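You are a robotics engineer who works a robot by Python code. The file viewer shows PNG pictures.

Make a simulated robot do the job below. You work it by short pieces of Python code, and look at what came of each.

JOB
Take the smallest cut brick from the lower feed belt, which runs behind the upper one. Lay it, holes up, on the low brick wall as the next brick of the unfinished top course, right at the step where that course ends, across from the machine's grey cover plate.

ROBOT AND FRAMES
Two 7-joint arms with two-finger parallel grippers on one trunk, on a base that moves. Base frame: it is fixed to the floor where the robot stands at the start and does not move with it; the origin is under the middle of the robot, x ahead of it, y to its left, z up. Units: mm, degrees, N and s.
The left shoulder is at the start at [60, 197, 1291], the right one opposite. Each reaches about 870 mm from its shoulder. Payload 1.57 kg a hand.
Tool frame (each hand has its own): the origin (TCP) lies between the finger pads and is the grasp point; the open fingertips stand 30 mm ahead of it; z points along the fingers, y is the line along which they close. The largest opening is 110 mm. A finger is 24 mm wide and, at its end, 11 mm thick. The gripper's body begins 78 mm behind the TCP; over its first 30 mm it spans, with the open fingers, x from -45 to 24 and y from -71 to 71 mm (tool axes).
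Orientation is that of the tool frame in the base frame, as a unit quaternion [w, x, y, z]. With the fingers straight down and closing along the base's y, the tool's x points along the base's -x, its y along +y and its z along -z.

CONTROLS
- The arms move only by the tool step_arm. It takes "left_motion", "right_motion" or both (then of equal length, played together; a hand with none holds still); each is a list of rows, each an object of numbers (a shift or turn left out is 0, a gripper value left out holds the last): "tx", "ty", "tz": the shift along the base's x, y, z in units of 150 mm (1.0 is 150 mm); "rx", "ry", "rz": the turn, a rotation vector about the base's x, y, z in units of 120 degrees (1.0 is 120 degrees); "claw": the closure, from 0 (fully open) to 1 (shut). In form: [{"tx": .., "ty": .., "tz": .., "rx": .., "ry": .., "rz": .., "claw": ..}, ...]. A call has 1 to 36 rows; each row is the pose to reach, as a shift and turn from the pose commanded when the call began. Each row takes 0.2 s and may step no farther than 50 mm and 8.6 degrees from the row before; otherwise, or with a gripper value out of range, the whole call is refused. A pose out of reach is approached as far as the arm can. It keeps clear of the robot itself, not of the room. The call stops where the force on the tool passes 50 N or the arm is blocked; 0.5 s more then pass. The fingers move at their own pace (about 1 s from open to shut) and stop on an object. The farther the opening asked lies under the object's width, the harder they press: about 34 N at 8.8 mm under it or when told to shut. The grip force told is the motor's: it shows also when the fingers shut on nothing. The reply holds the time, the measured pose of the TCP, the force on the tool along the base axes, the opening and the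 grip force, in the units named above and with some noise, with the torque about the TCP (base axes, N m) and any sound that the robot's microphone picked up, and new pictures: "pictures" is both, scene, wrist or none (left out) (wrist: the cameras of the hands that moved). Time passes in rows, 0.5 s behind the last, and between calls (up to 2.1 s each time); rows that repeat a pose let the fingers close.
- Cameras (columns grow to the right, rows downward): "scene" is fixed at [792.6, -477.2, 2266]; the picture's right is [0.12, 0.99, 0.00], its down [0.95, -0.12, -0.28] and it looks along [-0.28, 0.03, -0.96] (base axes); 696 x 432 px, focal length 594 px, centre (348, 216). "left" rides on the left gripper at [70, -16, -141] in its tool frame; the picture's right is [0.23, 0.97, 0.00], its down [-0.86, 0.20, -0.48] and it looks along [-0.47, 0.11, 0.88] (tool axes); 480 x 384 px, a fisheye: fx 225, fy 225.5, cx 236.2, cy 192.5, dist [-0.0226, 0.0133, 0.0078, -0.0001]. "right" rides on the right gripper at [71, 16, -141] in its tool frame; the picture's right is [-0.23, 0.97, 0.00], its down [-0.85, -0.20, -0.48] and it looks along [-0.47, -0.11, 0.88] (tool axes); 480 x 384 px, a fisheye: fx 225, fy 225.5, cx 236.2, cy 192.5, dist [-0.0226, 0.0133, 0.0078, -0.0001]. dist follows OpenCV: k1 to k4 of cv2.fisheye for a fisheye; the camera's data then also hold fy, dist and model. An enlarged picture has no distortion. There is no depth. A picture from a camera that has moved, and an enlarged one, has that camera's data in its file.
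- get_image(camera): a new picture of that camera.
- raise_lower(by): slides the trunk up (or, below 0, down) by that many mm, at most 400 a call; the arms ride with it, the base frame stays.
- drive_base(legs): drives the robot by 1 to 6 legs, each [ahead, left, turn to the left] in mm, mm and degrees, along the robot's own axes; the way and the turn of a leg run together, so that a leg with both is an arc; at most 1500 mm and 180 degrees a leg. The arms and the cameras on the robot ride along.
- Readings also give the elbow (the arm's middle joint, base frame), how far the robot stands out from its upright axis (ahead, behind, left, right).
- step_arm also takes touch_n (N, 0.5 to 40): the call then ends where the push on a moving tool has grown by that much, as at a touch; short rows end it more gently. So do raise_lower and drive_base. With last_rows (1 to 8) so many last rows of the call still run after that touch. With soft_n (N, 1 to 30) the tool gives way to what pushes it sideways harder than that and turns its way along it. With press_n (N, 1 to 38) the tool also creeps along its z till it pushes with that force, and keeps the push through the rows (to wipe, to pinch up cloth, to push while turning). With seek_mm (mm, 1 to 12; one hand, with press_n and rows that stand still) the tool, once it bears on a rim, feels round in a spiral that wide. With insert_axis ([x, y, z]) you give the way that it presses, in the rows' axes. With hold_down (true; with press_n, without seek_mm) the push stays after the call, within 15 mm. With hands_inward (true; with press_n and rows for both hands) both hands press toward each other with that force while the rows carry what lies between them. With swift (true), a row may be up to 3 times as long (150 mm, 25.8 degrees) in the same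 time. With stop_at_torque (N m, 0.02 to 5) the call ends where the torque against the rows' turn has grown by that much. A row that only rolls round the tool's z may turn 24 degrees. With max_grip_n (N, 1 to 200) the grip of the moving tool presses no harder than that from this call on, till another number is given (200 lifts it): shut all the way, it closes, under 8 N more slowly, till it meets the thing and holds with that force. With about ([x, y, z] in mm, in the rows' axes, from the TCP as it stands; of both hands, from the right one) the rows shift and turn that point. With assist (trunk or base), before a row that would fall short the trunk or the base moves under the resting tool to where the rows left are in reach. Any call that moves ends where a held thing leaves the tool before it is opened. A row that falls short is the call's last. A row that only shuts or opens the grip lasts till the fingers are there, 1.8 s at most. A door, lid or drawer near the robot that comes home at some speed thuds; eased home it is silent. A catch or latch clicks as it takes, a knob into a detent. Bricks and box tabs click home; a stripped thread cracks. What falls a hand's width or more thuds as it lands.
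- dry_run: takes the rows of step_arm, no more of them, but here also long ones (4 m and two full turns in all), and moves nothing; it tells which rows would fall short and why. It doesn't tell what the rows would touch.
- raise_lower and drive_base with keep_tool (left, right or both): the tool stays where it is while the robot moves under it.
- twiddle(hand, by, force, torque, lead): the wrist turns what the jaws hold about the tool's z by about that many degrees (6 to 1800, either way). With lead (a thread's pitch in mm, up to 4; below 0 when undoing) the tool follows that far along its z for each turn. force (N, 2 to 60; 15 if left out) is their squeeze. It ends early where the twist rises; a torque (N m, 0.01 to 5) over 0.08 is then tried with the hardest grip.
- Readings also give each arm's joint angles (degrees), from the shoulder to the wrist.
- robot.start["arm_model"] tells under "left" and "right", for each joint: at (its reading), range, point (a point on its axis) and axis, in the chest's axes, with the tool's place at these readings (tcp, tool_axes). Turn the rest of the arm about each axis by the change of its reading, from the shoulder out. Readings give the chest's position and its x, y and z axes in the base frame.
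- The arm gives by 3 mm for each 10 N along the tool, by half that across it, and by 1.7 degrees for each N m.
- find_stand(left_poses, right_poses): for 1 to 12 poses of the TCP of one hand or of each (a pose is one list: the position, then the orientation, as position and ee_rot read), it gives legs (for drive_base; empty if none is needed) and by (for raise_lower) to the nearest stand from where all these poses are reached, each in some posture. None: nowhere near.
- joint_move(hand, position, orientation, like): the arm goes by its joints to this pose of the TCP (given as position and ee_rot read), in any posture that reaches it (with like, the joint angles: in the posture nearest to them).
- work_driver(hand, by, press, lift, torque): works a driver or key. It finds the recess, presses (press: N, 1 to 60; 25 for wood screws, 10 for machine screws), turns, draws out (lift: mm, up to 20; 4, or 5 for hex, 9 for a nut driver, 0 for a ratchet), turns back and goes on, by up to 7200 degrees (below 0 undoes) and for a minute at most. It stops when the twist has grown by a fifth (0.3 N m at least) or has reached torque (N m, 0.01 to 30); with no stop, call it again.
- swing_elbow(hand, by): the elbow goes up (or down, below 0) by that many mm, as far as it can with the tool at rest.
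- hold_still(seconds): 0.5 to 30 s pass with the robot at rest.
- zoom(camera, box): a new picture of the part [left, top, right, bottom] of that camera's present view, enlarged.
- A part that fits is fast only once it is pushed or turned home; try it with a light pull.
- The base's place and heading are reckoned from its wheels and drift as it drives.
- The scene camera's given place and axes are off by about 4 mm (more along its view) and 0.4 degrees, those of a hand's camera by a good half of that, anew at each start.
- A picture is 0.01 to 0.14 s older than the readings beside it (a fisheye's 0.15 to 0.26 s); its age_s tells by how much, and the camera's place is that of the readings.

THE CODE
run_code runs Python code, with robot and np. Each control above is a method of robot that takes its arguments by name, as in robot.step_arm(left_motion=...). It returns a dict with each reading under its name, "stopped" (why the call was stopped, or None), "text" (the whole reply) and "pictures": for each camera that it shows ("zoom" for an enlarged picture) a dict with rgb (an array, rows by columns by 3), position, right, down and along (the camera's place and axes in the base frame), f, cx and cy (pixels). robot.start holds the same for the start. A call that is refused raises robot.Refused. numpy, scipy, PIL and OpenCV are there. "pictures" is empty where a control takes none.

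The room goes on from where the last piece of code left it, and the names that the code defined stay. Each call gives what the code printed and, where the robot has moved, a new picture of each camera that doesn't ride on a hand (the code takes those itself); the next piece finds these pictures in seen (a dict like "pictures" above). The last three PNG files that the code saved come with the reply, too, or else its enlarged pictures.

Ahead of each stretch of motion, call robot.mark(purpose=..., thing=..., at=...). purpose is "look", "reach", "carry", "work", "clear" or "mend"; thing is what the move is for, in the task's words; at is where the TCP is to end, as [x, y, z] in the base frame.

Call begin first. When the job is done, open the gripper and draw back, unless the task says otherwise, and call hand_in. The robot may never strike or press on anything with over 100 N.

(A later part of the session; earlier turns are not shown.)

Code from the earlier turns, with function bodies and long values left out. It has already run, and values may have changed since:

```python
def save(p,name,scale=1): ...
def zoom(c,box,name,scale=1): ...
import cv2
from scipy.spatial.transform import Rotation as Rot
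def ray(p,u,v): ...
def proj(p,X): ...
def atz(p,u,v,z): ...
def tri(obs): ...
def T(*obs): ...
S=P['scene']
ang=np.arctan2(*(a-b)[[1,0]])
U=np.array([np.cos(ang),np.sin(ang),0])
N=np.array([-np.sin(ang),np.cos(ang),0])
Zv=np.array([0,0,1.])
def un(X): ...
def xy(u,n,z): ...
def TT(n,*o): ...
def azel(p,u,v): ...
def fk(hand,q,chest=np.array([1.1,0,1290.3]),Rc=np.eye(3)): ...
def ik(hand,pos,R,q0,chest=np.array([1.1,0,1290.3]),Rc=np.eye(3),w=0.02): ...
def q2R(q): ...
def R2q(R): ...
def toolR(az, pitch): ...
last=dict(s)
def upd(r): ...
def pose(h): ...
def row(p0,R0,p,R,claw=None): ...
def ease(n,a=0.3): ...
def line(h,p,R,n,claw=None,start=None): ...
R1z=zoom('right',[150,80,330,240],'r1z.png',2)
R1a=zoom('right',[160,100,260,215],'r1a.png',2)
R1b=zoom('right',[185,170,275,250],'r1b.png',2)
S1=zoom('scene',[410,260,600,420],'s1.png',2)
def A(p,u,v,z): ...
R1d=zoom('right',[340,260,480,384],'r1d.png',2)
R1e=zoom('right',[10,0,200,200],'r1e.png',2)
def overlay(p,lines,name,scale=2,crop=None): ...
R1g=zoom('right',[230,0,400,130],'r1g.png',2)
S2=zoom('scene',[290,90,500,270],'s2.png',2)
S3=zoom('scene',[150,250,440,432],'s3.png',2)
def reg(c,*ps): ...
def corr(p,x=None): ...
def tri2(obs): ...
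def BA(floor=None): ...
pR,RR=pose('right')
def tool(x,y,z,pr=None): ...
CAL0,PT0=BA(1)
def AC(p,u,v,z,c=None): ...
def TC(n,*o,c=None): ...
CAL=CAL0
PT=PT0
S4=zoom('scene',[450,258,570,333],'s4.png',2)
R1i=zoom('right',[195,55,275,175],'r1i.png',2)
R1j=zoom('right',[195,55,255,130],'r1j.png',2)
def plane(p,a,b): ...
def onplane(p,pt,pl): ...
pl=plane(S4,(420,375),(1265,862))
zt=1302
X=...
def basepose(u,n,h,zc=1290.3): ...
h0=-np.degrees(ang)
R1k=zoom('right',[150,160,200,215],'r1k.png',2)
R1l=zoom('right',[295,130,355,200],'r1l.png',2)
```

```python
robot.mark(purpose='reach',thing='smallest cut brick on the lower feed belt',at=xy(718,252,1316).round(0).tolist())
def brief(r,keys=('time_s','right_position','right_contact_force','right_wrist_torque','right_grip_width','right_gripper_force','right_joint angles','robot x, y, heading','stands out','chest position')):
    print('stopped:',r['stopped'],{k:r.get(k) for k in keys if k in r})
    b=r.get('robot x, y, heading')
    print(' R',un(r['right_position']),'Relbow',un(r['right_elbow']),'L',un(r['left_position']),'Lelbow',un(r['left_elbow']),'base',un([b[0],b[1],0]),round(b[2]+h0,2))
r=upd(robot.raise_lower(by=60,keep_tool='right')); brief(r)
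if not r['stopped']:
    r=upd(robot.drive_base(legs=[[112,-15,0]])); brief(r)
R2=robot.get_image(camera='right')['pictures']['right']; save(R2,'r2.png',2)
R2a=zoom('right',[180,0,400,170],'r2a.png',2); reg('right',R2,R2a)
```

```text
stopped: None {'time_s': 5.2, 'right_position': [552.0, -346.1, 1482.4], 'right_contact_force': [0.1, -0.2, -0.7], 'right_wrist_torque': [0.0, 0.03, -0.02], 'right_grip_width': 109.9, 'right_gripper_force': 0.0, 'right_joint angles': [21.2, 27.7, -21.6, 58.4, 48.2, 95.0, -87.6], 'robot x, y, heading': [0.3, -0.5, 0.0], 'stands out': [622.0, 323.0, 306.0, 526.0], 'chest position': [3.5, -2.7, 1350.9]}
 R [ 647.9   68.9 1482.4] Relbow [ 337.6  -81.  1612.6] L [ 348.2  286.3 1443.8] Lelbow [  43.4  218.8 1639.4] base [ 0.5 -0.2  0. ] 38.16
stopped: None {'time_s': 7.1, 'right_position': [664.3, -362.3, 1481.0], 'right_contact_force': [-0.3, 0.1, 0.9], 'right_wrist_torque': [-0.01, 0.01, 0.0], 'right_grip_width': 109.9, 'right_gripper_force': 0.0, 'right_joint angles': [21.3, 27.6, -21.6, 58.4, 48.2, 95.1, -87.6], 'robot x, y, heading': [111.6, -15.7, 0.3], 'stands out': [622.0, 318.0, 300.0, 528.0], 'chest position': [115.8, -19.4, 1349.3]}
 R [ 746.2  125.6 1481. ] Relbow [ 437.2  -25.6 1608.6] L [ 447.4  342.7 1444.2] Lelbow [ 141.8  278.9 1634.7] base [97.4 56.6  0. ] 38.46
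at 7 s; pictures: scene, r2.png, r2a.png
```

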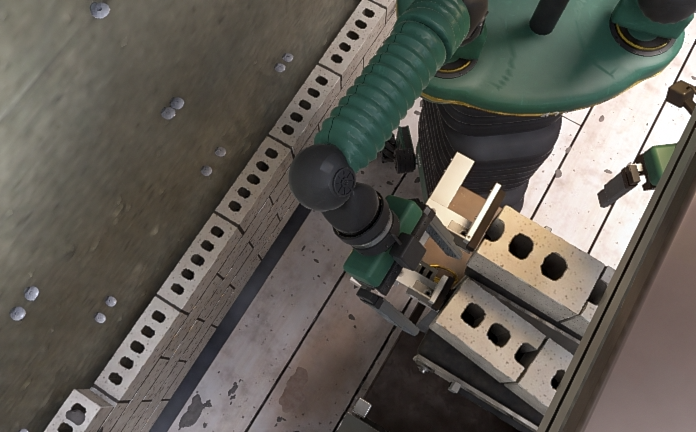

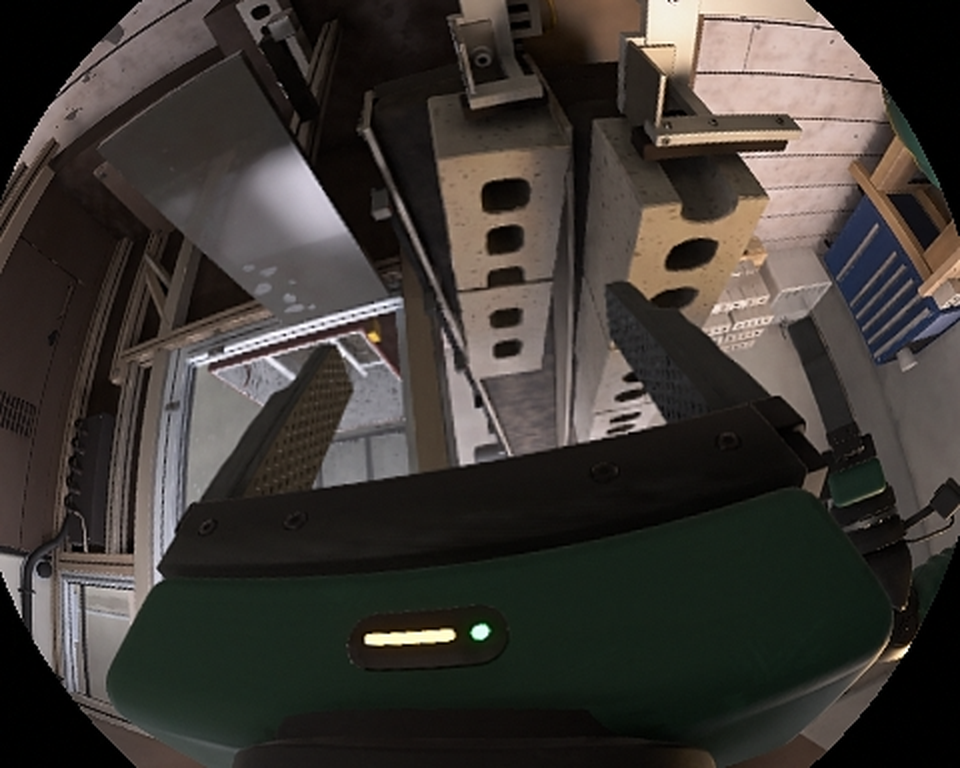

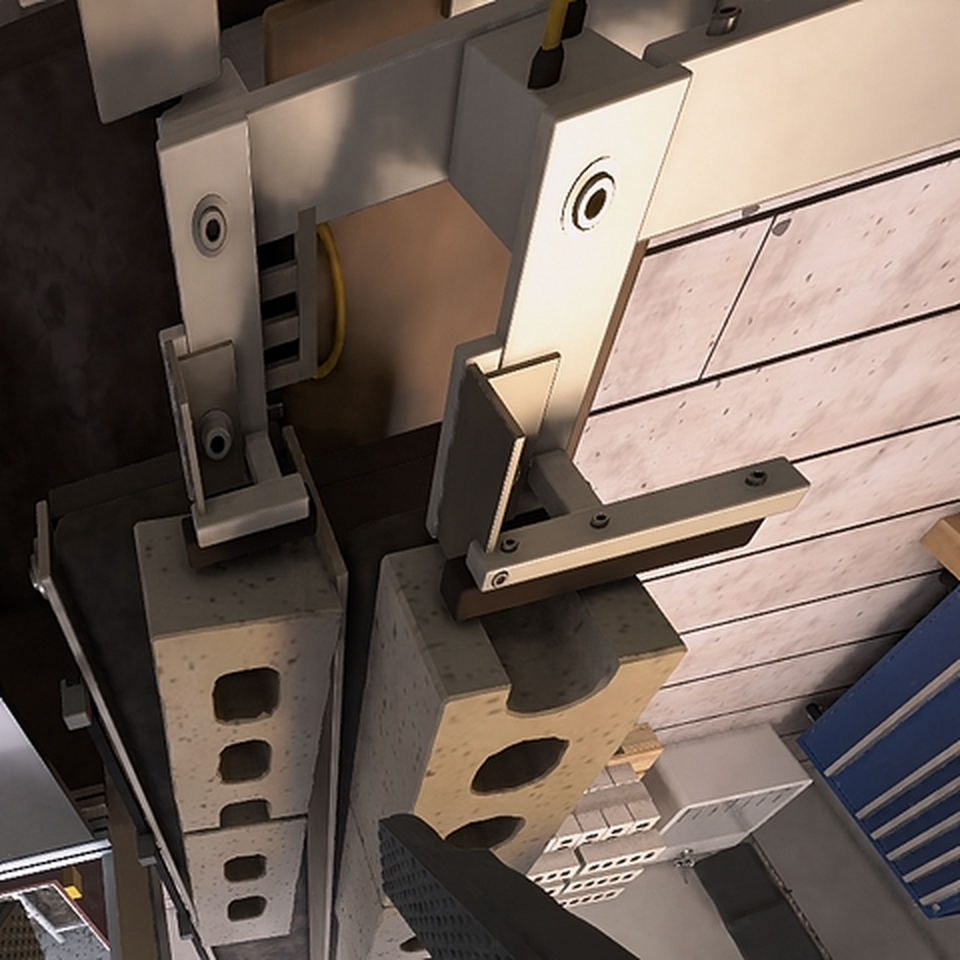

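```python
for n,pt in [('bolt up',(594,204)),('bolt low',(211,232)),('bolt low2',(217,443)),('stop bolt',(500,579)),('A1',(154,642)),('A2',(184,830)),('A3',(306,812))]:
    print(n,un(PT[n]),AC(R2a,*pt,PT[n][2])-un(PT[n]))
R2b=zoom('right',[205,40,325,160],'r2b.png',2); reg('right',R2b)
R2c=zoom('right',[215,150,305,235],'r2c.png',2); reg('right',R2c)
```

```text
bolt up [ 592.    79.1 1297.3] [ 0.8 -0.5  0. ]
bolt low [ 695.4   82.2 1216. ] [ 0.7 -0.3  0. ]
bolt low2 [ 704.7  143.5 1226.6] [ 0.5 -1.9  0. ]
stop bolt [ 617.2  151.  1350.6] [ 0.7 -1.4  0. ]
A1 [ 752.8  175.1 1302. ] [ 0.1 -1.3  0. ]
A2 [ 770.5  325.5 1302. ] [ 0.1 -3.2  0. ]
A3 [ 683.1  335.4 1302.8] [ 0.6 -1.9  0. ]
at 7 s; pictures: r2b.png, r2c.png
```

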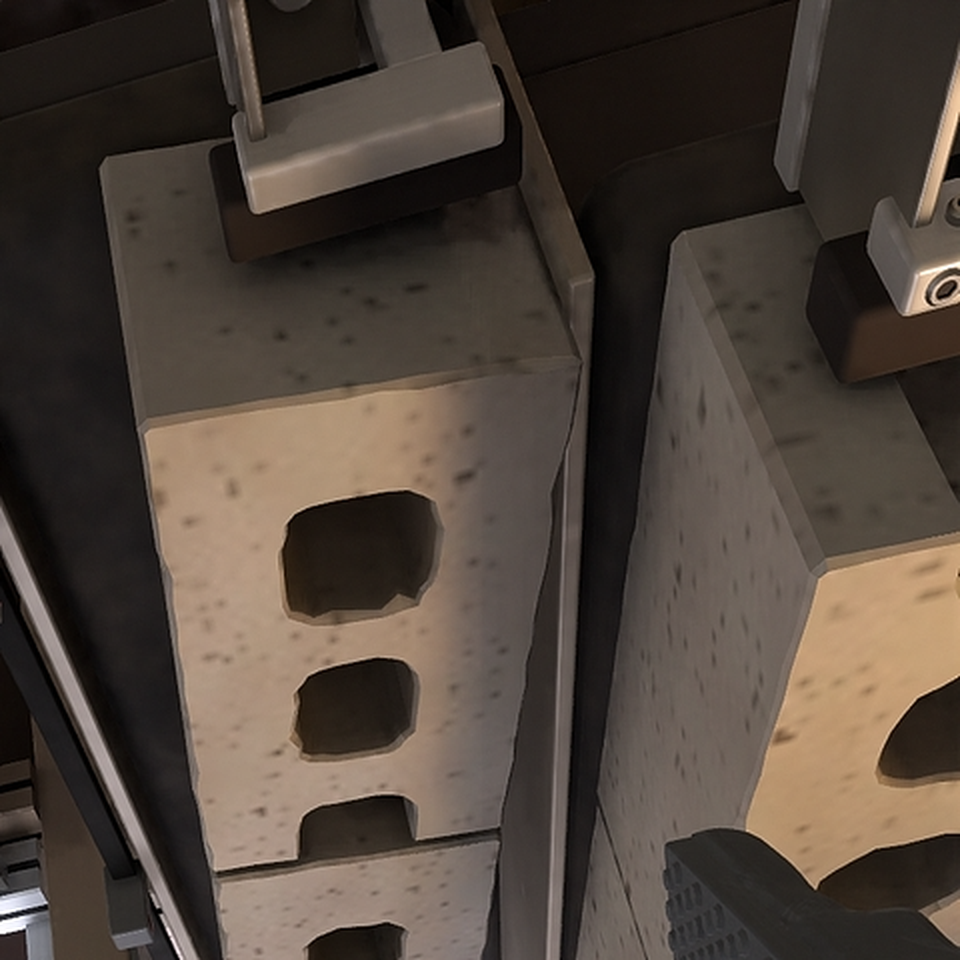

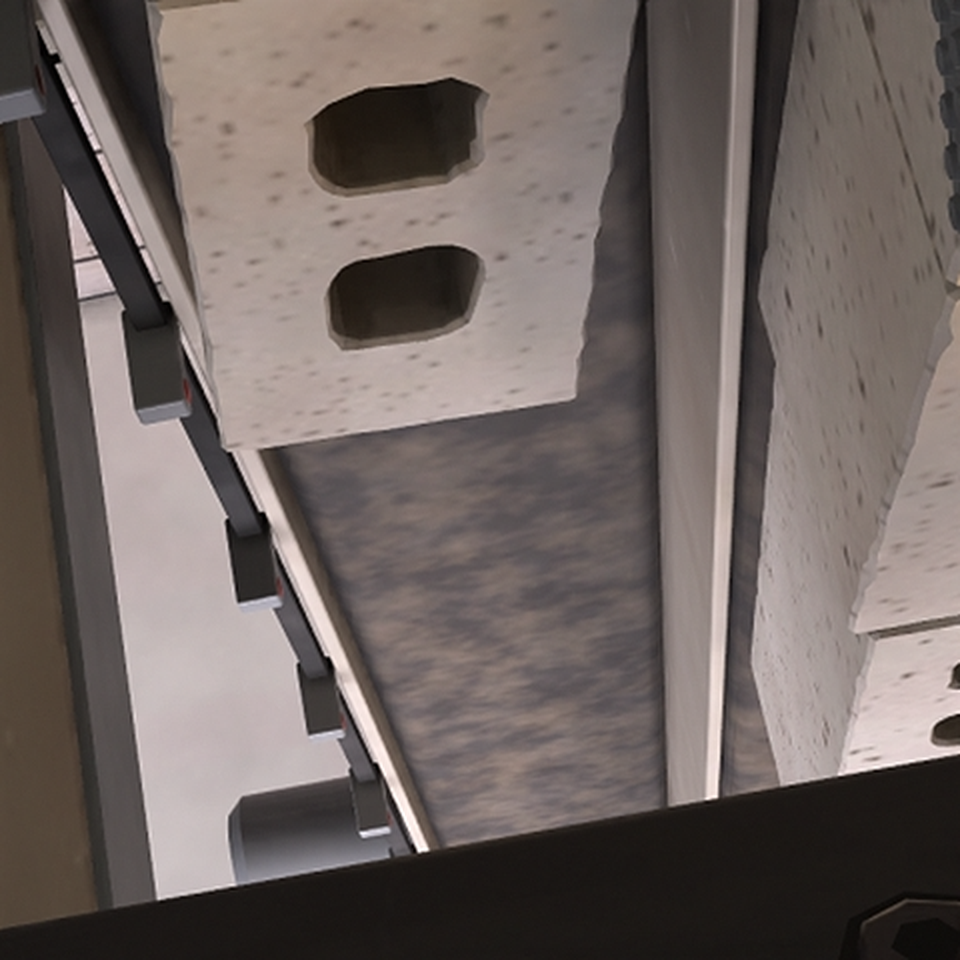

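```python
reg('right',R1k,R1l)
for p,pt in [(R1k,(372,226)),(R1k,(532,622)),(R1l,(136,230)),(R1l,(153,550))]:
    for cc in (np.zeros(18),CAL):
        o,d=ray(corr(p,cc),pt[0]/2-.25,pt[1]/2-.25); o=RR.T@(o-pR); d=RR.T@d
        print((o+d*(27-o[2])/d[2]).round(1),end=' ')
    print()
def bez(h,ctrl,R,n,claw=None,rk=None,a=0.3):
    p0,R0=pose(h); rv=Rot.from_matrix(R@R0.T).as_rotvec(); out=[]; pts=[]
    for k in ease(n,a):
        c=[p0]+list(ctrl)
        while len(c)>1: c=[c[i]*(1-k)+c[i+1]*k for i in range(len(c)-1)]
        kr=rk(k) if rk else k
        Rk=Rot.from_rotvec(rv*kr).as_matrix()@R0
        out.append(row(p0,R0,c[0],Rk,claw)); pts.append((c[0],Rk))
    return out,pts
RG=toolR(83.2,15); pPre=xy(722,245.5,1350)
rows,pts=bez('right',[xy(735,245,1455),pPre],RG,10,claw=0.073,rk=lambda k:min(1,k*1.25))
for p_,R_ in pts: print(un(p_),un(tool(12,66,0,(p_,R_))),un(tool(12,67,-70,(p_,R_))))
print(robot.dry_run(right_motion=rows)['text'])
```

```text
[ 13.3 -55.1  27. ] [ 13.2 -56.   27. ] 
[-10.3 -55.3  27. ] [-10.2 -56.4  27. ] 
[13.3 57.4 27. ] [12.8 55.1 27. ] 
[-8.6 56.8 27. ] [-8.8 54.4 27. ] 
[ 745.6  131.2 1479.7] [ 679.6  121.9 1472.5] [ 678.5   79.3 1528. ]
[ 744.   147.3 1475.3] [ 677.9  138.4 1468.6] [ 676.5   97.9 1525.6]
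[ 741.3  171.3 1466.2] [ 675.   163.2 1460.2] [ 673.1  126.2 1519.6]
[ 738.   195.7 1452.4] [ 671.5  188.6 1447.2] [ 669.1  156.  1509.1]
[ 734.5  215.3 1435.2] [ 667.9  209.2 1430.8] [ 665.2  181.2 1494.9]
[ 731.1  230.  1414.9] [ 664.3  225.  1411.2] [ 661.3  201.8 1477.1]
[ 727.5  239.8 1391.4] [ 660.6  236.  1388.2] [ 657.5  217.6 1455.7]
[ 724.5  244.3 1369.3] [ 657.6  240.6 1366.2] [ 654.4  222.8 1433.8]
[ 722.6  245.4 1355. ] [ 655.7  241.7 1351.8] [ 652.6  223.8 1419.5]
[ 722.   245.5 1350. ] [ 655.1  241.8 1346.9] [ 652.   223.9 1414.5]
every row is in reach
at 7 s; pictures: scene
```

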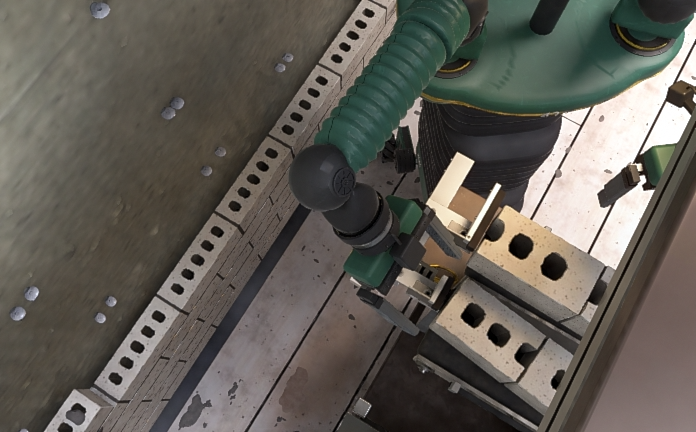

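```python
pPre=xy(723,245.5,1352)
rows,pts=bez('right',[xy(737,245,1455),pPre],RG,10,claw=0.073,rk=lambda k:min(1,k*1.25))
r=upd(robot.step_arm(right_motion=rows)); brief(r)
def ori(R):
    # azimuth, pitch, roll in wall frame
    M=np.c_[U,N,Zv].T@R; y=M[:,1]; az=np.degrees(np.arctan2(y[1],y[0]))-90; roll=np.degrees(np.arcsin(y[2]))
    h=np.array([np.cos(np.radians(az)),np.sin(np.radians(az)),0]); pit=np.degrees(np.arctan2(M[:,2]@h,-M[2,2]))
    return np.array([az,pit,roll]).round(2)
print(ori(pose('right')[1]))
R3=robot.get_image(camera='right')['pictures']['right']; save(R3,'r3.png',2)
R3a=zoom('right',[150,40,370,250],'r3a.png',2)
S6=zoom('scene',[420,240,600,400],'s6.png',2); reg('right',R3,R3a); reg('scene',S6)
```

```text
stopped: None {'time_s': 9.5, 'right_position': [719.3, -252.3, 1352.8], 'right_contact_force': [-0.8, -1.1, 0.4], 'right_wrist_torque': [0.01, 0.02, 0.02], 'right_grip_width': 101.9, 'right_gripper_force': 0.2, 'right_joint angles': [-4.5, 33.6, -23.9, 65.6, 26.8, 76.4, -64.7], 'robot x, y, heading': [111.5, -15.6, 0.3], 'stands out': [665.0, 318.0, 300.0, 335.0], 'chest position': [115.1, -16.8, 1350.2]}
 R [ 721.5  246.1 1352.8] Relbow [ 424.2   63.1 1590.5] L [ 446.   343.6 1443.7] Lelbow [ 141.8  278.9 1634.7] base [97.3 56.6  0. ] 38.46
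[83.38 15.09  0.06]
at 10 s; pictures: scene, r3.png, r3a.png, s6.png
```

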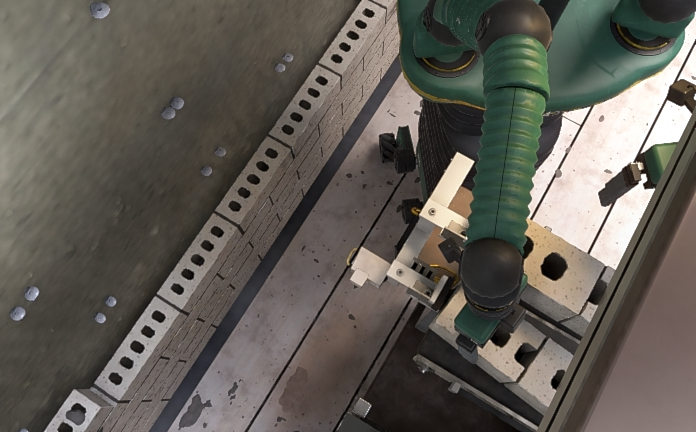

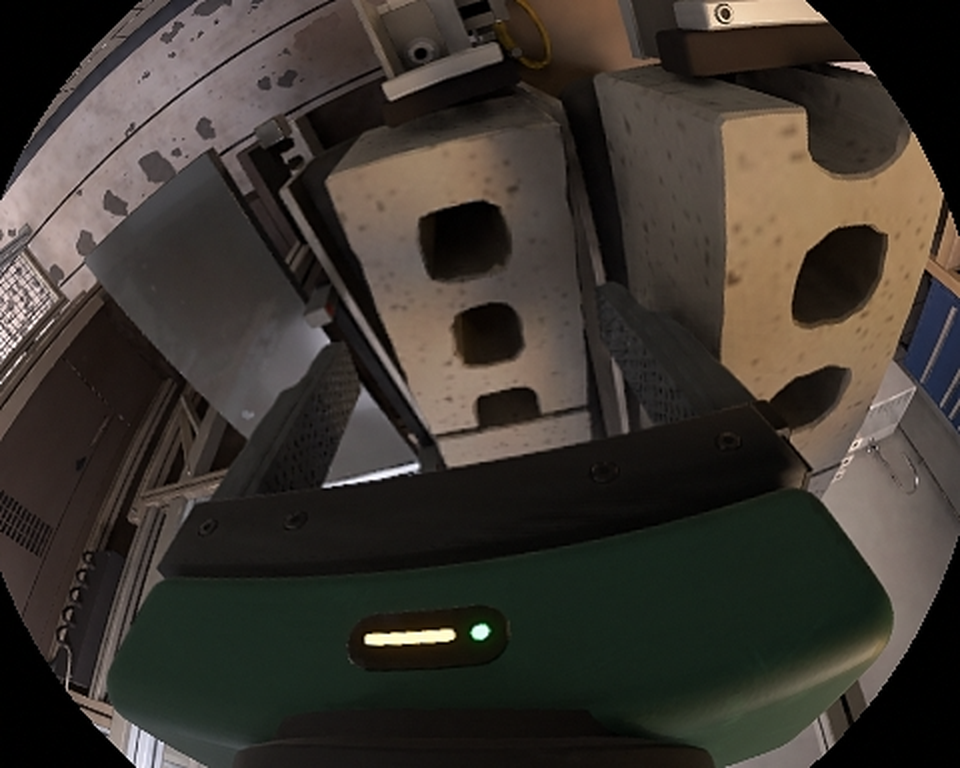

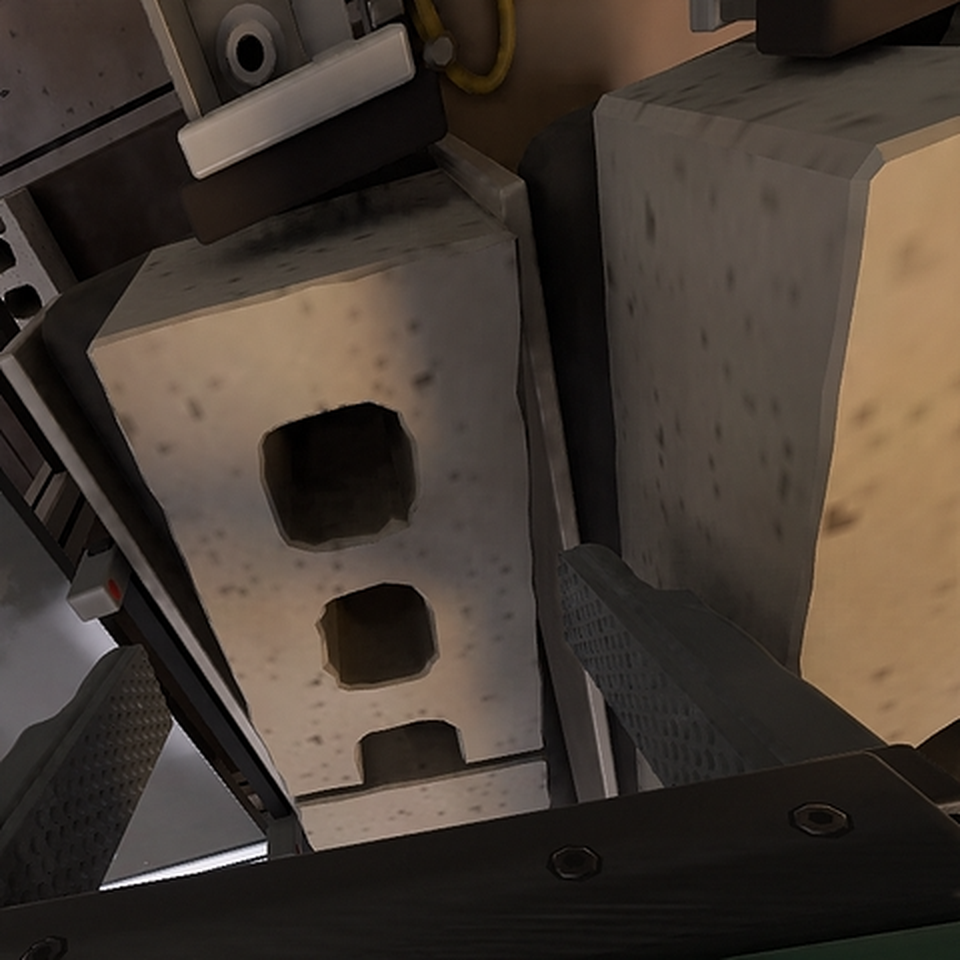

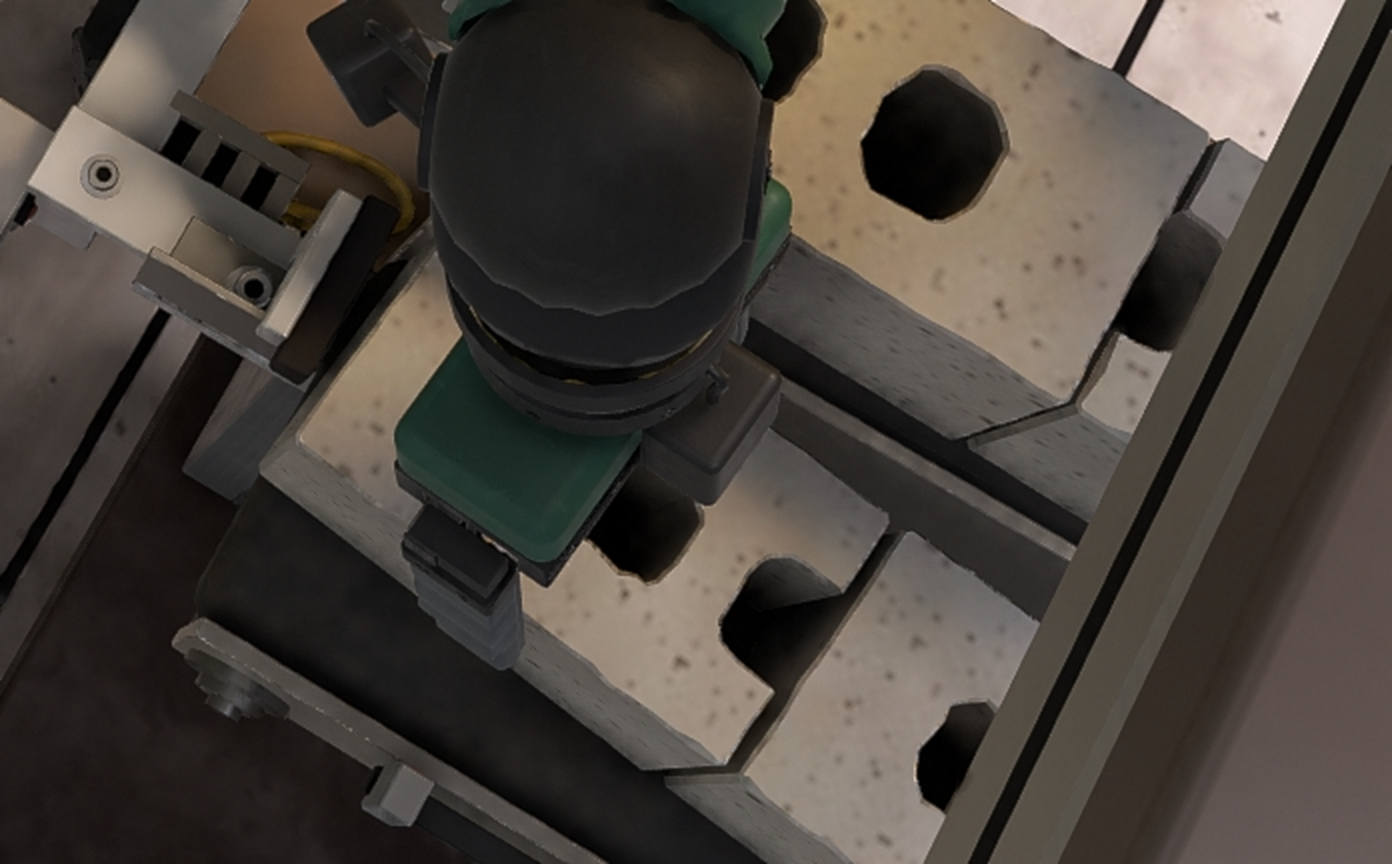

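```python
pG,RGm=pose('right')
yv=RGm[:,1]; hv=np.cross(yv,Zv); hv/=np.linalg.norm(hv)
def rel(X): d=X-pG; return np.array([d@hv,d@yv,d[2]]).round(1)
C={}
C['a1']=TC('A1',(R3a,91,353),(R2b,145,432),(R1a,165,238))
C['a0']=TC('A0',(R3a,514,241),(R2b,579,369),(R1j,499,801))
C['a2']=TC('A2',(R3a,293,795),(R2b,215,869),(R1a,360,612))
C['a3']=TC('A3',(R3a,543,749),(R2b,500,828),(R1a,678,565))
C['rail']=TC('rail',(R3a,524,181),(R2b,593,276),(R1j,520,677))
C['rail2']=TC('rail2',(R3a,503,188),(R2b,570,281),(R1j,495,683))
C['up']=TC('up',(R3a,871,182),(R2b,820,579),(R1i,556,781))
C['bot']=TC('bottom',(R3a,150,252),(R2b,103,159),(R1z,129,146))
for k,v in C.items(): print(k,rel(v))
zt=np.mean([C[k][2] for k in('a0','a1','a2','a3')]); print(zt)
q=corr(R3a)
print('near edge',[rel(atz(q,u/2-.25,v/2-.25,zt)) for u,v in[(517,242),(521,310),(526,450),(533,580),(540,680),(545,748)]])
print('far edge',[rel(atz(q,u/2-.25,v/2-.25,zt)) for u,v in[(88,353),(135,452),(190,575),(240,685),(292,795)]])
print('upper',[rel(atz(q,u/2-.25,v/2-.25,C['up'][2]-2)) for u,v in[(850,182),(825,380),(800,640)]])
```

```text
A1 [ 754.6  177.7 1298.6] [1.5, 1.7, 0.4]
A0 [ 663.9  189.9 1298.6] [1.1, 1.3, 0.6]
A2 [ 772.1  328.5 1299.8] [1.2, 1.3, 0.1]
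A3 [ 683.1  341.6 1299.4] [1.3, 1.3, 0.2]
rail [ 656.9  184.2 1280.8] [1.0, 1.6, 0.9]
rail2 [ 661.3  184.1 1280.6] [1.0, 1.4, 1.1]
up [ 641.7  177.4 1378.9] [0.6, 1.1, 0.6]
bottom [ 754.1  176.1 1208.6] [1.5, 2.0, 0.7]
a1 [-64.1 -40.8 -54.2]
a0 [-62.4  50.6 -54.2]
a2 [ 87.7 -40.8 -53. ]
a3 [ 90.5  49.  -53.4]
rail [-68.9  56.9 -72. ]
rail2 [-68.5  52.5 -72.2]
up [-77.4  71.3  26.1]
bot [ -65.8  -40.6 -144.2]
1299.1
near edge [array([-61.8,  50.1, -53.7]), array([-49. ,  50. , -53.7]), array([-17.6,  49.1, -53.7]), array([ 20.8,  48.6, -53.7]), array([ 59.3,  48.7, -53.7]), array([ 91.6,  48.8, -53.7])]
far edge [array([-63.4, -42.6, -53.7]), array([-40.8, -42.3, -53.7]), array([ -5.7, -42.6, -53.7]), array([ 35.2, -42.7, -53.7]), array([ 90. , -42.2, -53.7])]
upper [array([-77. ,  69.7,  24.1]), array([-55.5,  71.6,  24.1]), array([-11.1,  76.9,  24.1])]
at 10 s; pictures: none, as the robot has not moved
```

```python
tgt=pG+3.2*yv+4.5*hv-39.5*Zv
robot.mark(purpose='reach',thing='smallest cut brick on the lower feed belt',at=tgt.round(0).tolist())
rows=[]
for k in np.arange(1,9)/8:
    kk=min(1,k*2.5)
    rows.append(row(pG,RGm,pG+kk*(3.2*yv+4.5*hv)-39.5*k*Zv,RGm))
r=upd(robot.step_arm(right_motion=rows,touch_n=4)); brief(r); print(rel(pose('right')[0]))
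if rel(pose('right')[0])[2]<-36:
    if r['stopped'] is None:
        r=upd(robot.step_arm(right_motion=[dict(claw=1.0)])); brief(r); print(rel(pose('right')[0]))
R4a=zoom('right',[150,40,370,250],'r4a.png',2); reg('right',R4a)
S7=zoom('scene',[420,240,600,400],'s7.png',2); reg('scene',S7)
```

```text
stopped: None {'time_s': 11.6, 'right_position': [722.3, -246.9, 1313.6], 'right_contact_force': [-0.2, -0.1, 0.9], 'right_wrist_torque': [0.01, 0.06, 0.03], 'right_grip_width': 101.9, 'right_gripper_force': 0.1, 'right_joint angles': [-6.6, 34.8, -25.2, 71.4, 28.8, 70.3, -66.9], 'robot x, y, heading': [111.5, -15.6, 0.3], 'stands out': [666.0, 318.0, 300.0, 330.0], 'chest position': [114.8, -16.7, 1350.4]}
 R [ 720.5  252.2 1313.6] Relbow [ 420.9   72.4 1586.4] L [ 445.7  343.5 1443.7] Lelbow [ 141.8  278.9 1634.7] base [97.3 56.6  0. ] 38.46
[  5.9   1.6 -39.2]
stopped: None {'time_s': 12.5, 'right_position': [719.2, -244.8, 1314.4], 'right_contact_force': [-4.9, 3.0, 1.8], 'right_wrist_torque': [-0.03, -0.55, 0.21], 'right_grip_width': 92.2, 'right_gripper_force': 34.0, 'right_joint angles': [-6.8, 34.8, -25.3, 71.2, 28.4, 70.5, -66.6], 'robot x, y, heading': [111.4, -15.5, 0.3], 'stands out': [662.0, 318.0, 300.0, 327.0], 'chest position': [114.3, -15.7, 1349.6]}
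 R [ 716.7  251.9 1314.4] Relbow [ 421.2   77.  1588.3] L [ 445.1  343.8 1444.8] Lelbow [ 141.8  278.9 1634.7] base [97.2 56.6  0. ] 38.46
[  5.3   5.3 -38.4]
at 13 s; pictures: scene, r4a.png, s7.png
```

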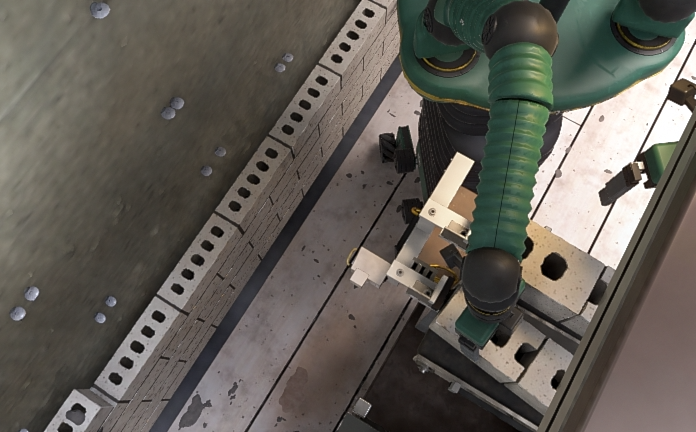

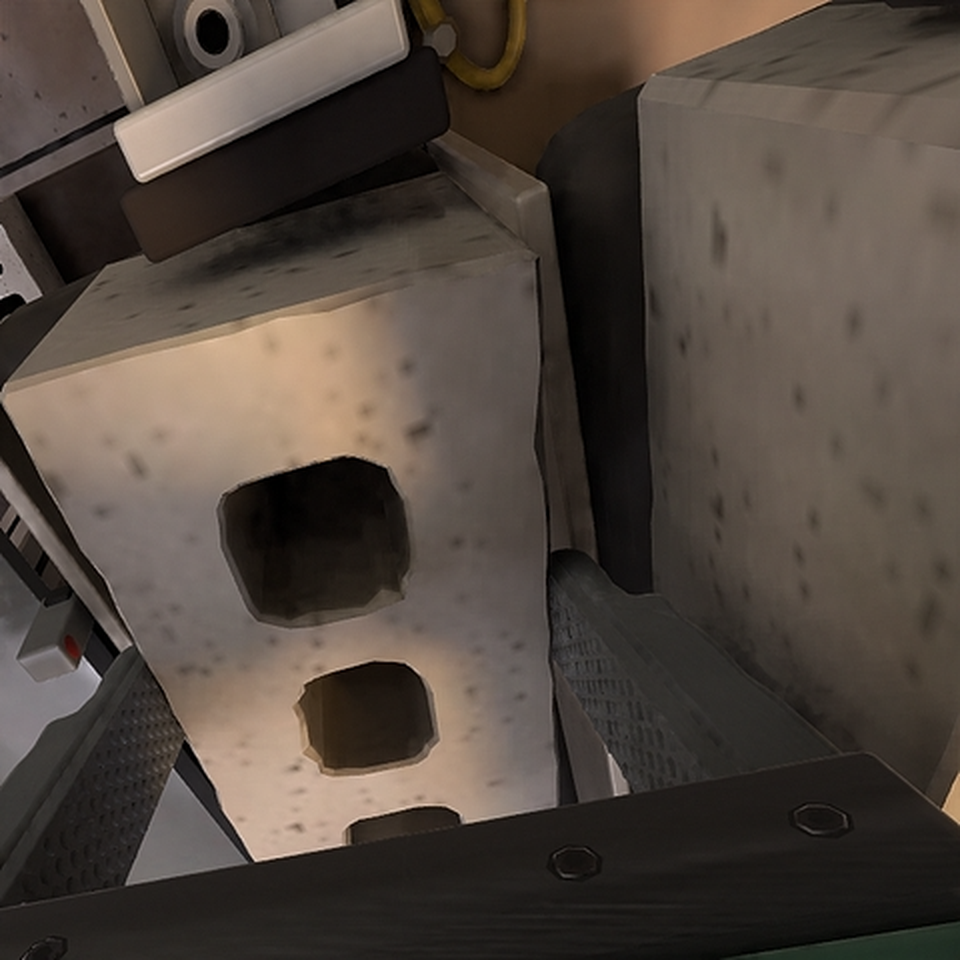

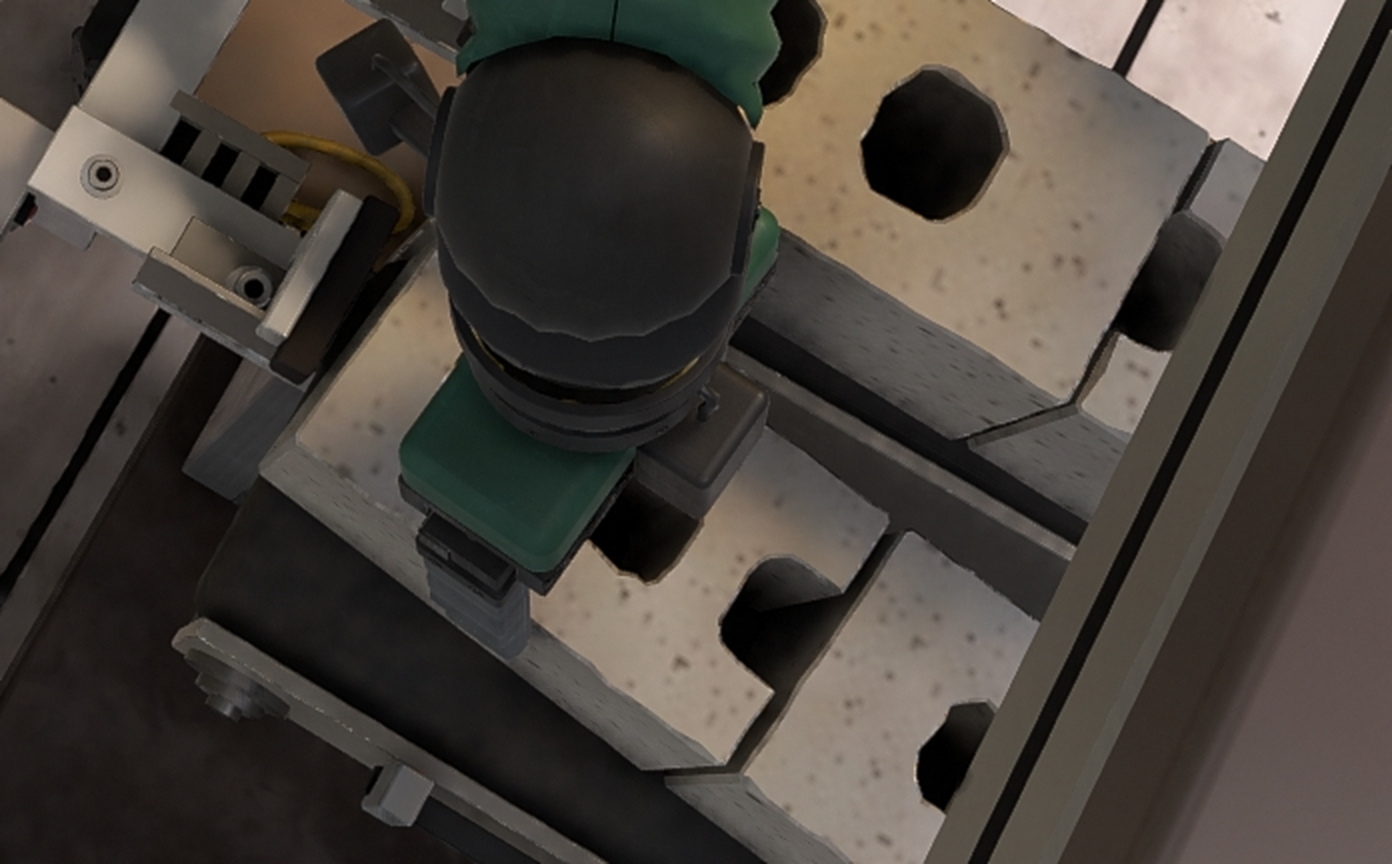

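```python
pGr,RGr=pose('right'); print(ori(RGr))
robot.mark(purpose='carry',thing='smallest cut brick',at=xy(1211,-484,608).round(0).tolist())
rows=[row(pGr,RGr,pGr+k*(25*Zv-1.5*yv),RGr) for k in (0.12,0.35,0.65,0.88,1,1,1)]
r=upd(robot.step_arm(right_motion=rows[:5])); brief(r); print(rel(pose('right')[0]),ori(pose('right')[1]))
R5a=zoom('right',[150,40,370,250],'r5a.png',2); reg('right',R5a)
S8=zoom('scene',[420,240,600,400],'s8.png',2); reg('scene',S8)
def shift(pa,pb,c,w=22,sr=25):
    a=cv2.cvtColor(np.asarray(pa['rgb']).astype(np.uint8),cv2.COLOR_RGB2GRAY).astype(np.float32); b=cv2.cvtColor(np.asarray(pb['rgb']).astype(np.uint8),cv2.COLOR_RGB2GRAY).astype(np.float32)
    a=np.log(a+8);b=np.log(b+8); a-=cv2.GaussianBlur(a,(0,0),6); b-=cv2.GaussianBlur(b,(0,0),6)
    x,y=c; t=a[y-w:y+w,x-w:x+w]; x0=max(0,x-w-sr);y0=max(0,y-w-sr)
    m=cv2.matchTemplate(b[y0:y+w+sr,x0:x+w+sr],t,cv2.TM_CCOEFF_NORMED); j,i=np.unravel_index(m.argmax(),m.shape)
    f=lambda l,c,r:(l-r)/(2*(l-2*c+r))
    dx=f(*m[j,i-1:i+2]) if 0<i<m.shape[1]-1 else 0; dy=f(*m[j-1:j+2,i]) if 0<j<m.shape[0]-1 else 0
    return np.array([x0+i+dx-(x-w),y0+j+dy-(y-w),m.max()]).round(2)
FP=[(122,245),(188,235),(140,308),(198,292),(160,345),(205,372),(66,232)]
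for c in FP: print(c,shift(R4a,R5a,c,w=16))
```

```text
[83.23 14.83  0.07]
stopped: None {'time_s': 14.8, 'right_position': [722.8, -248.7, 1338.8], 'right_contact_force': [0.0, -0.3, -21.5], 'right_wrist_torque': [-0.03, 0.03, -0.05], 'right_grip_width': 91.7, 'right_gripper_force': 33.9, 'right_joint angles': [-6.5, 33.7, -25.4, 68.0, 27.3, 74.5, -65.1], 'robot x, y, heading': [111.5, -15.5, 0.3], 'stands out': [664.0, 318.0, 300.0, 330.0], 'chest position': [118.7, -17.4, 1349.7]}
 R [ 722.   251.1 1338.8] Relbow [ 418.8   68.9 1589.9] L [ 449.3  344.2 1443.4] Lelbow [ 142.4  278.  1640.1] base [97.2 56.7  0. ] 38.46
[  5.   0. -14.] [83.08 14.57  0.07]
(122, 245) [-0.47 -0.17  0.93]
(188, 235) [ 0.16 -0.13  0.96]
(140, 308) [ 0.1  -0.08  0.93]
(198, 292) [-0.06 -0.18  0.96]
(160, 345) [-0.14 -0.04  0.99]
(205, 372) [0.06 0.05 0.98]
(66, 232) [ 0.12 -0.21  0.97]
at 15 s; pictures: scene, r5a.png, s8.png
```

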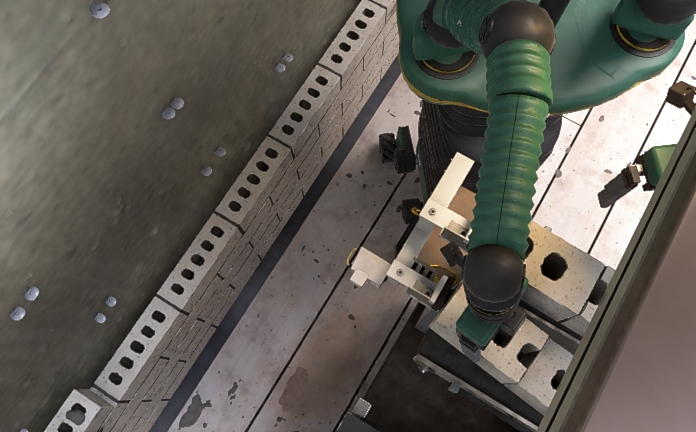

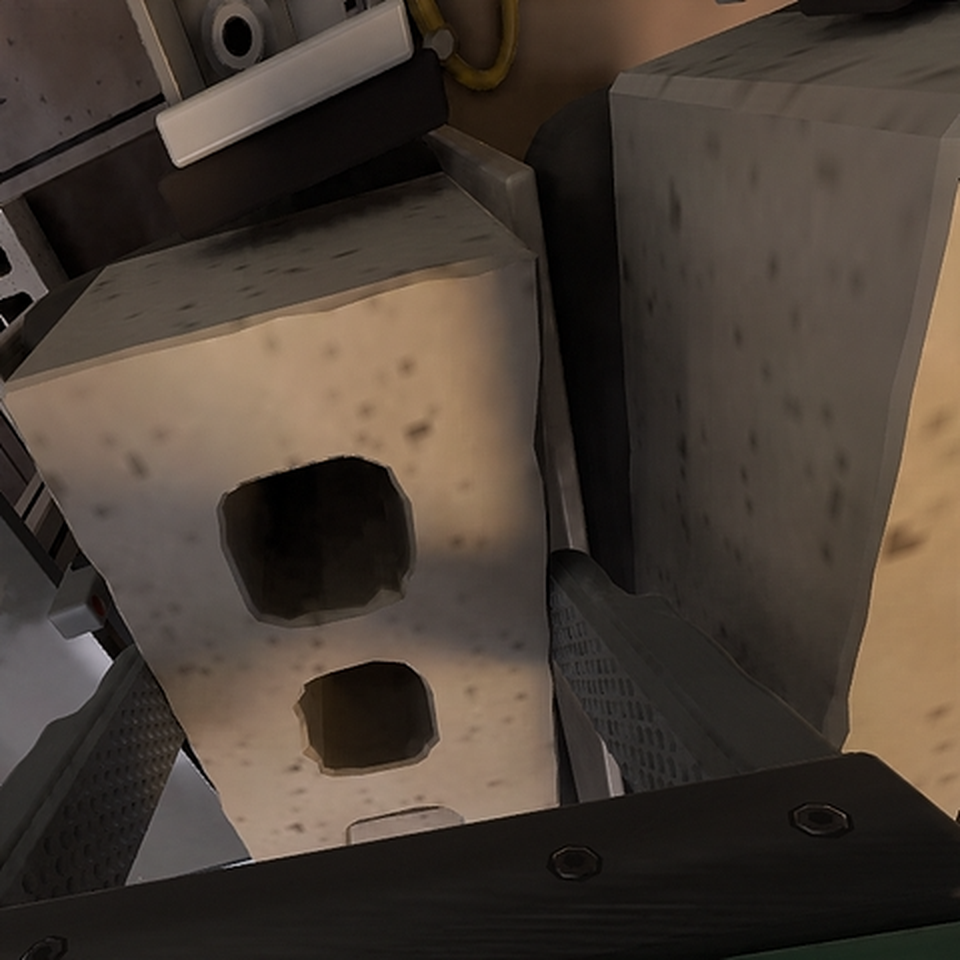

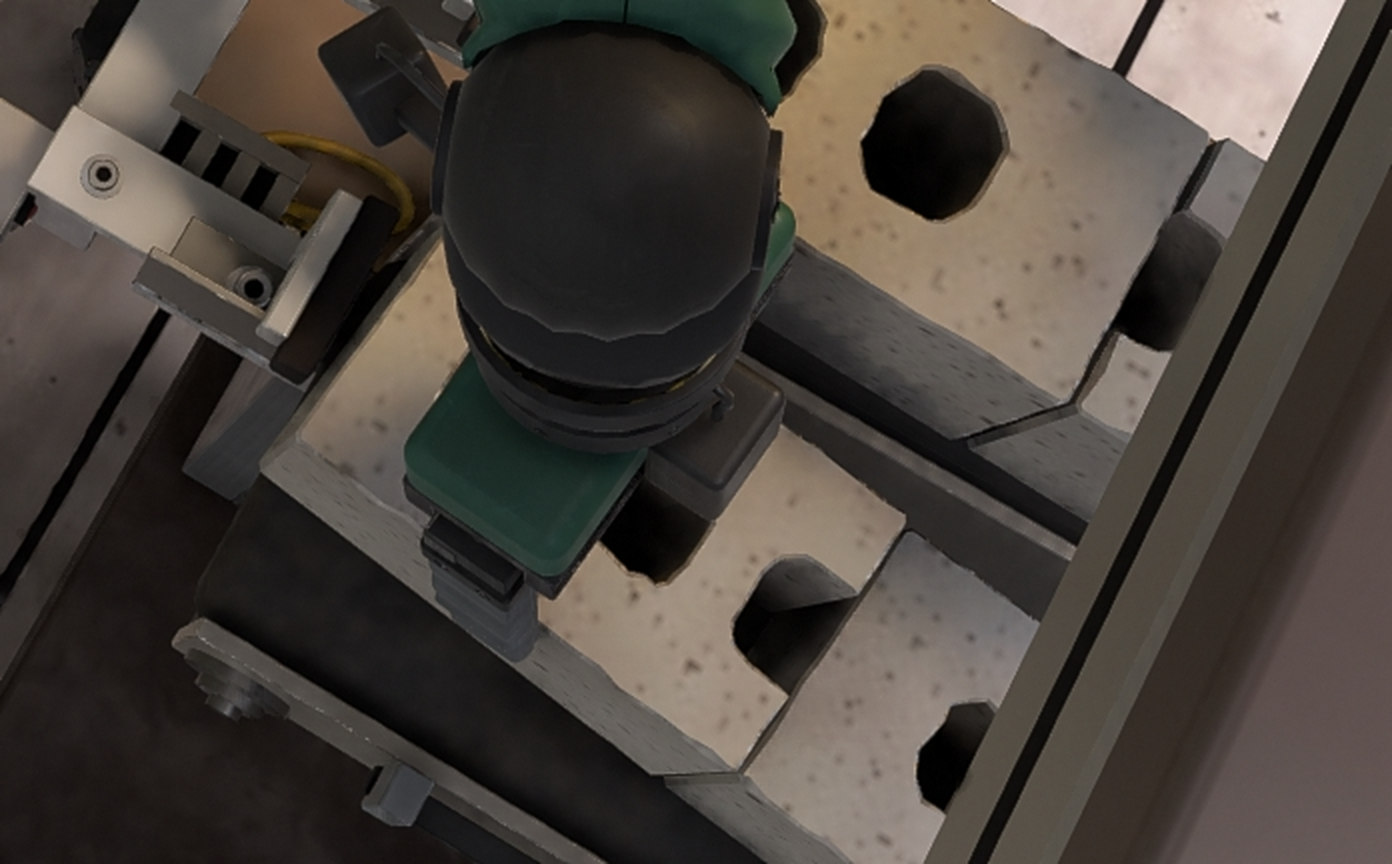

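```python
print(r['text'])
def jtorque(q,F):
    J=[]
    for i in range(7):
        d=np.zeros(7); d[i]=.1
        J.append((fk('right',np.array(q)+d)[0]-fk('right',np.array(q)-d)[0])[2]/np.radians(.2))
    return (np.abs(J)*F/1000).round(1)
print('rated load, arm stretched level',jtorque([0,88,0,2,0,0,0],15.4))
print('now',jtorque(last['right_joint angles'],21.5))
for uc in (620,650):
    c,Rc=basepose(uc,-150,0,720)
    q,e=ik('right',xy(1211,-484,607),toolR(0,15),[10,40,0,50,0,80,0],c,Rc); print('at wall',uc,q.round(0),jtorque(q,21.5))
p0,R0=pose('right')
rows=line('right',p0+88*Zv+5*U,R0,8)
print(robot.dry_run(right_motion=rows)['text'])
R5b=zoom('right',[150,40,370,250],'r5b.png',2)
for c in FP: print(c,shift(R4a,R5b,c,w=16))
print('plank edge',[AC(S3,*pt,0) for pt in[(650,0),(90,862)]],'wall foot',[AC(S3,*pt,0) for pt in[(570,0),(0,855)]])
print('frame edge',un(onplane(R1e,(535,393),plane(S3,(1280,252),(1030,700)))),un(onplane(R1e,(950,231),plane(S3,(1280,252),(1030,700)))))
for z in (200,300,370): print(z,AC(R1e,510,441,z),AC(R1g,85,22,z),AC(S3,1280,252,z))
```

```text
time_s: 14.8
left_position: [565.9, -7.0, 1443.4]
left_ee_rot: [-0.002, -0.001, 1.0, 0.001]
left_contact_force: [-0.3, -0.3, -0.7]
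left_wrist_torque: [-0.03, 0.01, -0.01]
left_grip_width: 110.1
left_gripper_force: 0.0
left_joint angles: [-24.7, 16.1, 1.4, 71.0, -0.5, 92.7, 26.0]
left_elbow: [283.7, 130.6, 1640.1]
right_position: [722.8, -248.7, 1338.8]
right_ee_rot: [0.117, -0.379, 0.917, 0.049]
right_contact_force: [0.0, -0.3, -21.5]
right_wrist_torque: [-0.03, 0.03, -0.05]
right_grip_width: 91.7
right_gripper_force: 33.9
right_joint angles: [-6.5, 33.7, -25.4, 68.0, 27.3, 74.5, -65.1]
right_elbow: [371.8, -204.6, 1589.9]
right joints allow a turn about the tool's z of: [250.0, -120.0]
trunk travel left (down, up): [-845.0, 145.0]
robot x, y, heading: [111.5, -15.5, 0.3]
stands out: [664.0, 318.0, 300.0, 330.0]
chest position: [118.7, -17.4, 1349.7]
chest axes: [[1.0, 0.001, -0.0054], [-0.001, 1.0, 0.0021], [0.0054, -0.0021, 1.0]]
rated load, arm stretched level [ 0.  13.3  0.   8.5  0.   3.7  0. ]
now [ 0.  11.5  1.1  7.2  1.1  0.6  0. ]
at wall 620 [ 19.  34.   4.  85.   2.  47. -17.] [ 0.  11.8  0.6  7.5  0.3  1.3  0. ]
at wall 650 [ 21.  29.   4.  93.   3.  44. -19.] [ 0.  11.2  0.5  7.3  0.3  1.3  0. ]
every row is in reach
(122, 245) [-0.46 -0.17  0.94]
(188, 235) [ 0.16 -0.13  0.96]
(140, 308) [ 0.09 -0.09  0.93]
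(198, 292) [-0.04 -0.17  0.96]
(160, 345) [-0.13 -0.05  0.99]
(205, 372) [0.06 0.05 0.99]
(66, 232) [ 0.1  -0.23  0.97]
plank edge [array([ 598.5, -380.6,    0. ]), array([1382.7, -379.9,    0. ])] wall foot [array([ 632.7, -437.2,    0. ]), array([1414.2, -441.4,    0. ])]
frame edge [1303.5  172.9   81.8] [453.1 161.8 159.1]
200 [1352.4  192.6  200. ] [422.2 183.  200. ] [546.1 161.7 200. ]
300 [1299.  173.  300.] [437.8 164.1 300. ] [564.  159.2 300. ]
370 [1261.6  159.3  370. ] [448.8 150.9 370. ] [576.5 157.5 370. ]
at 15 s; pictures: scene, r5b.png
```

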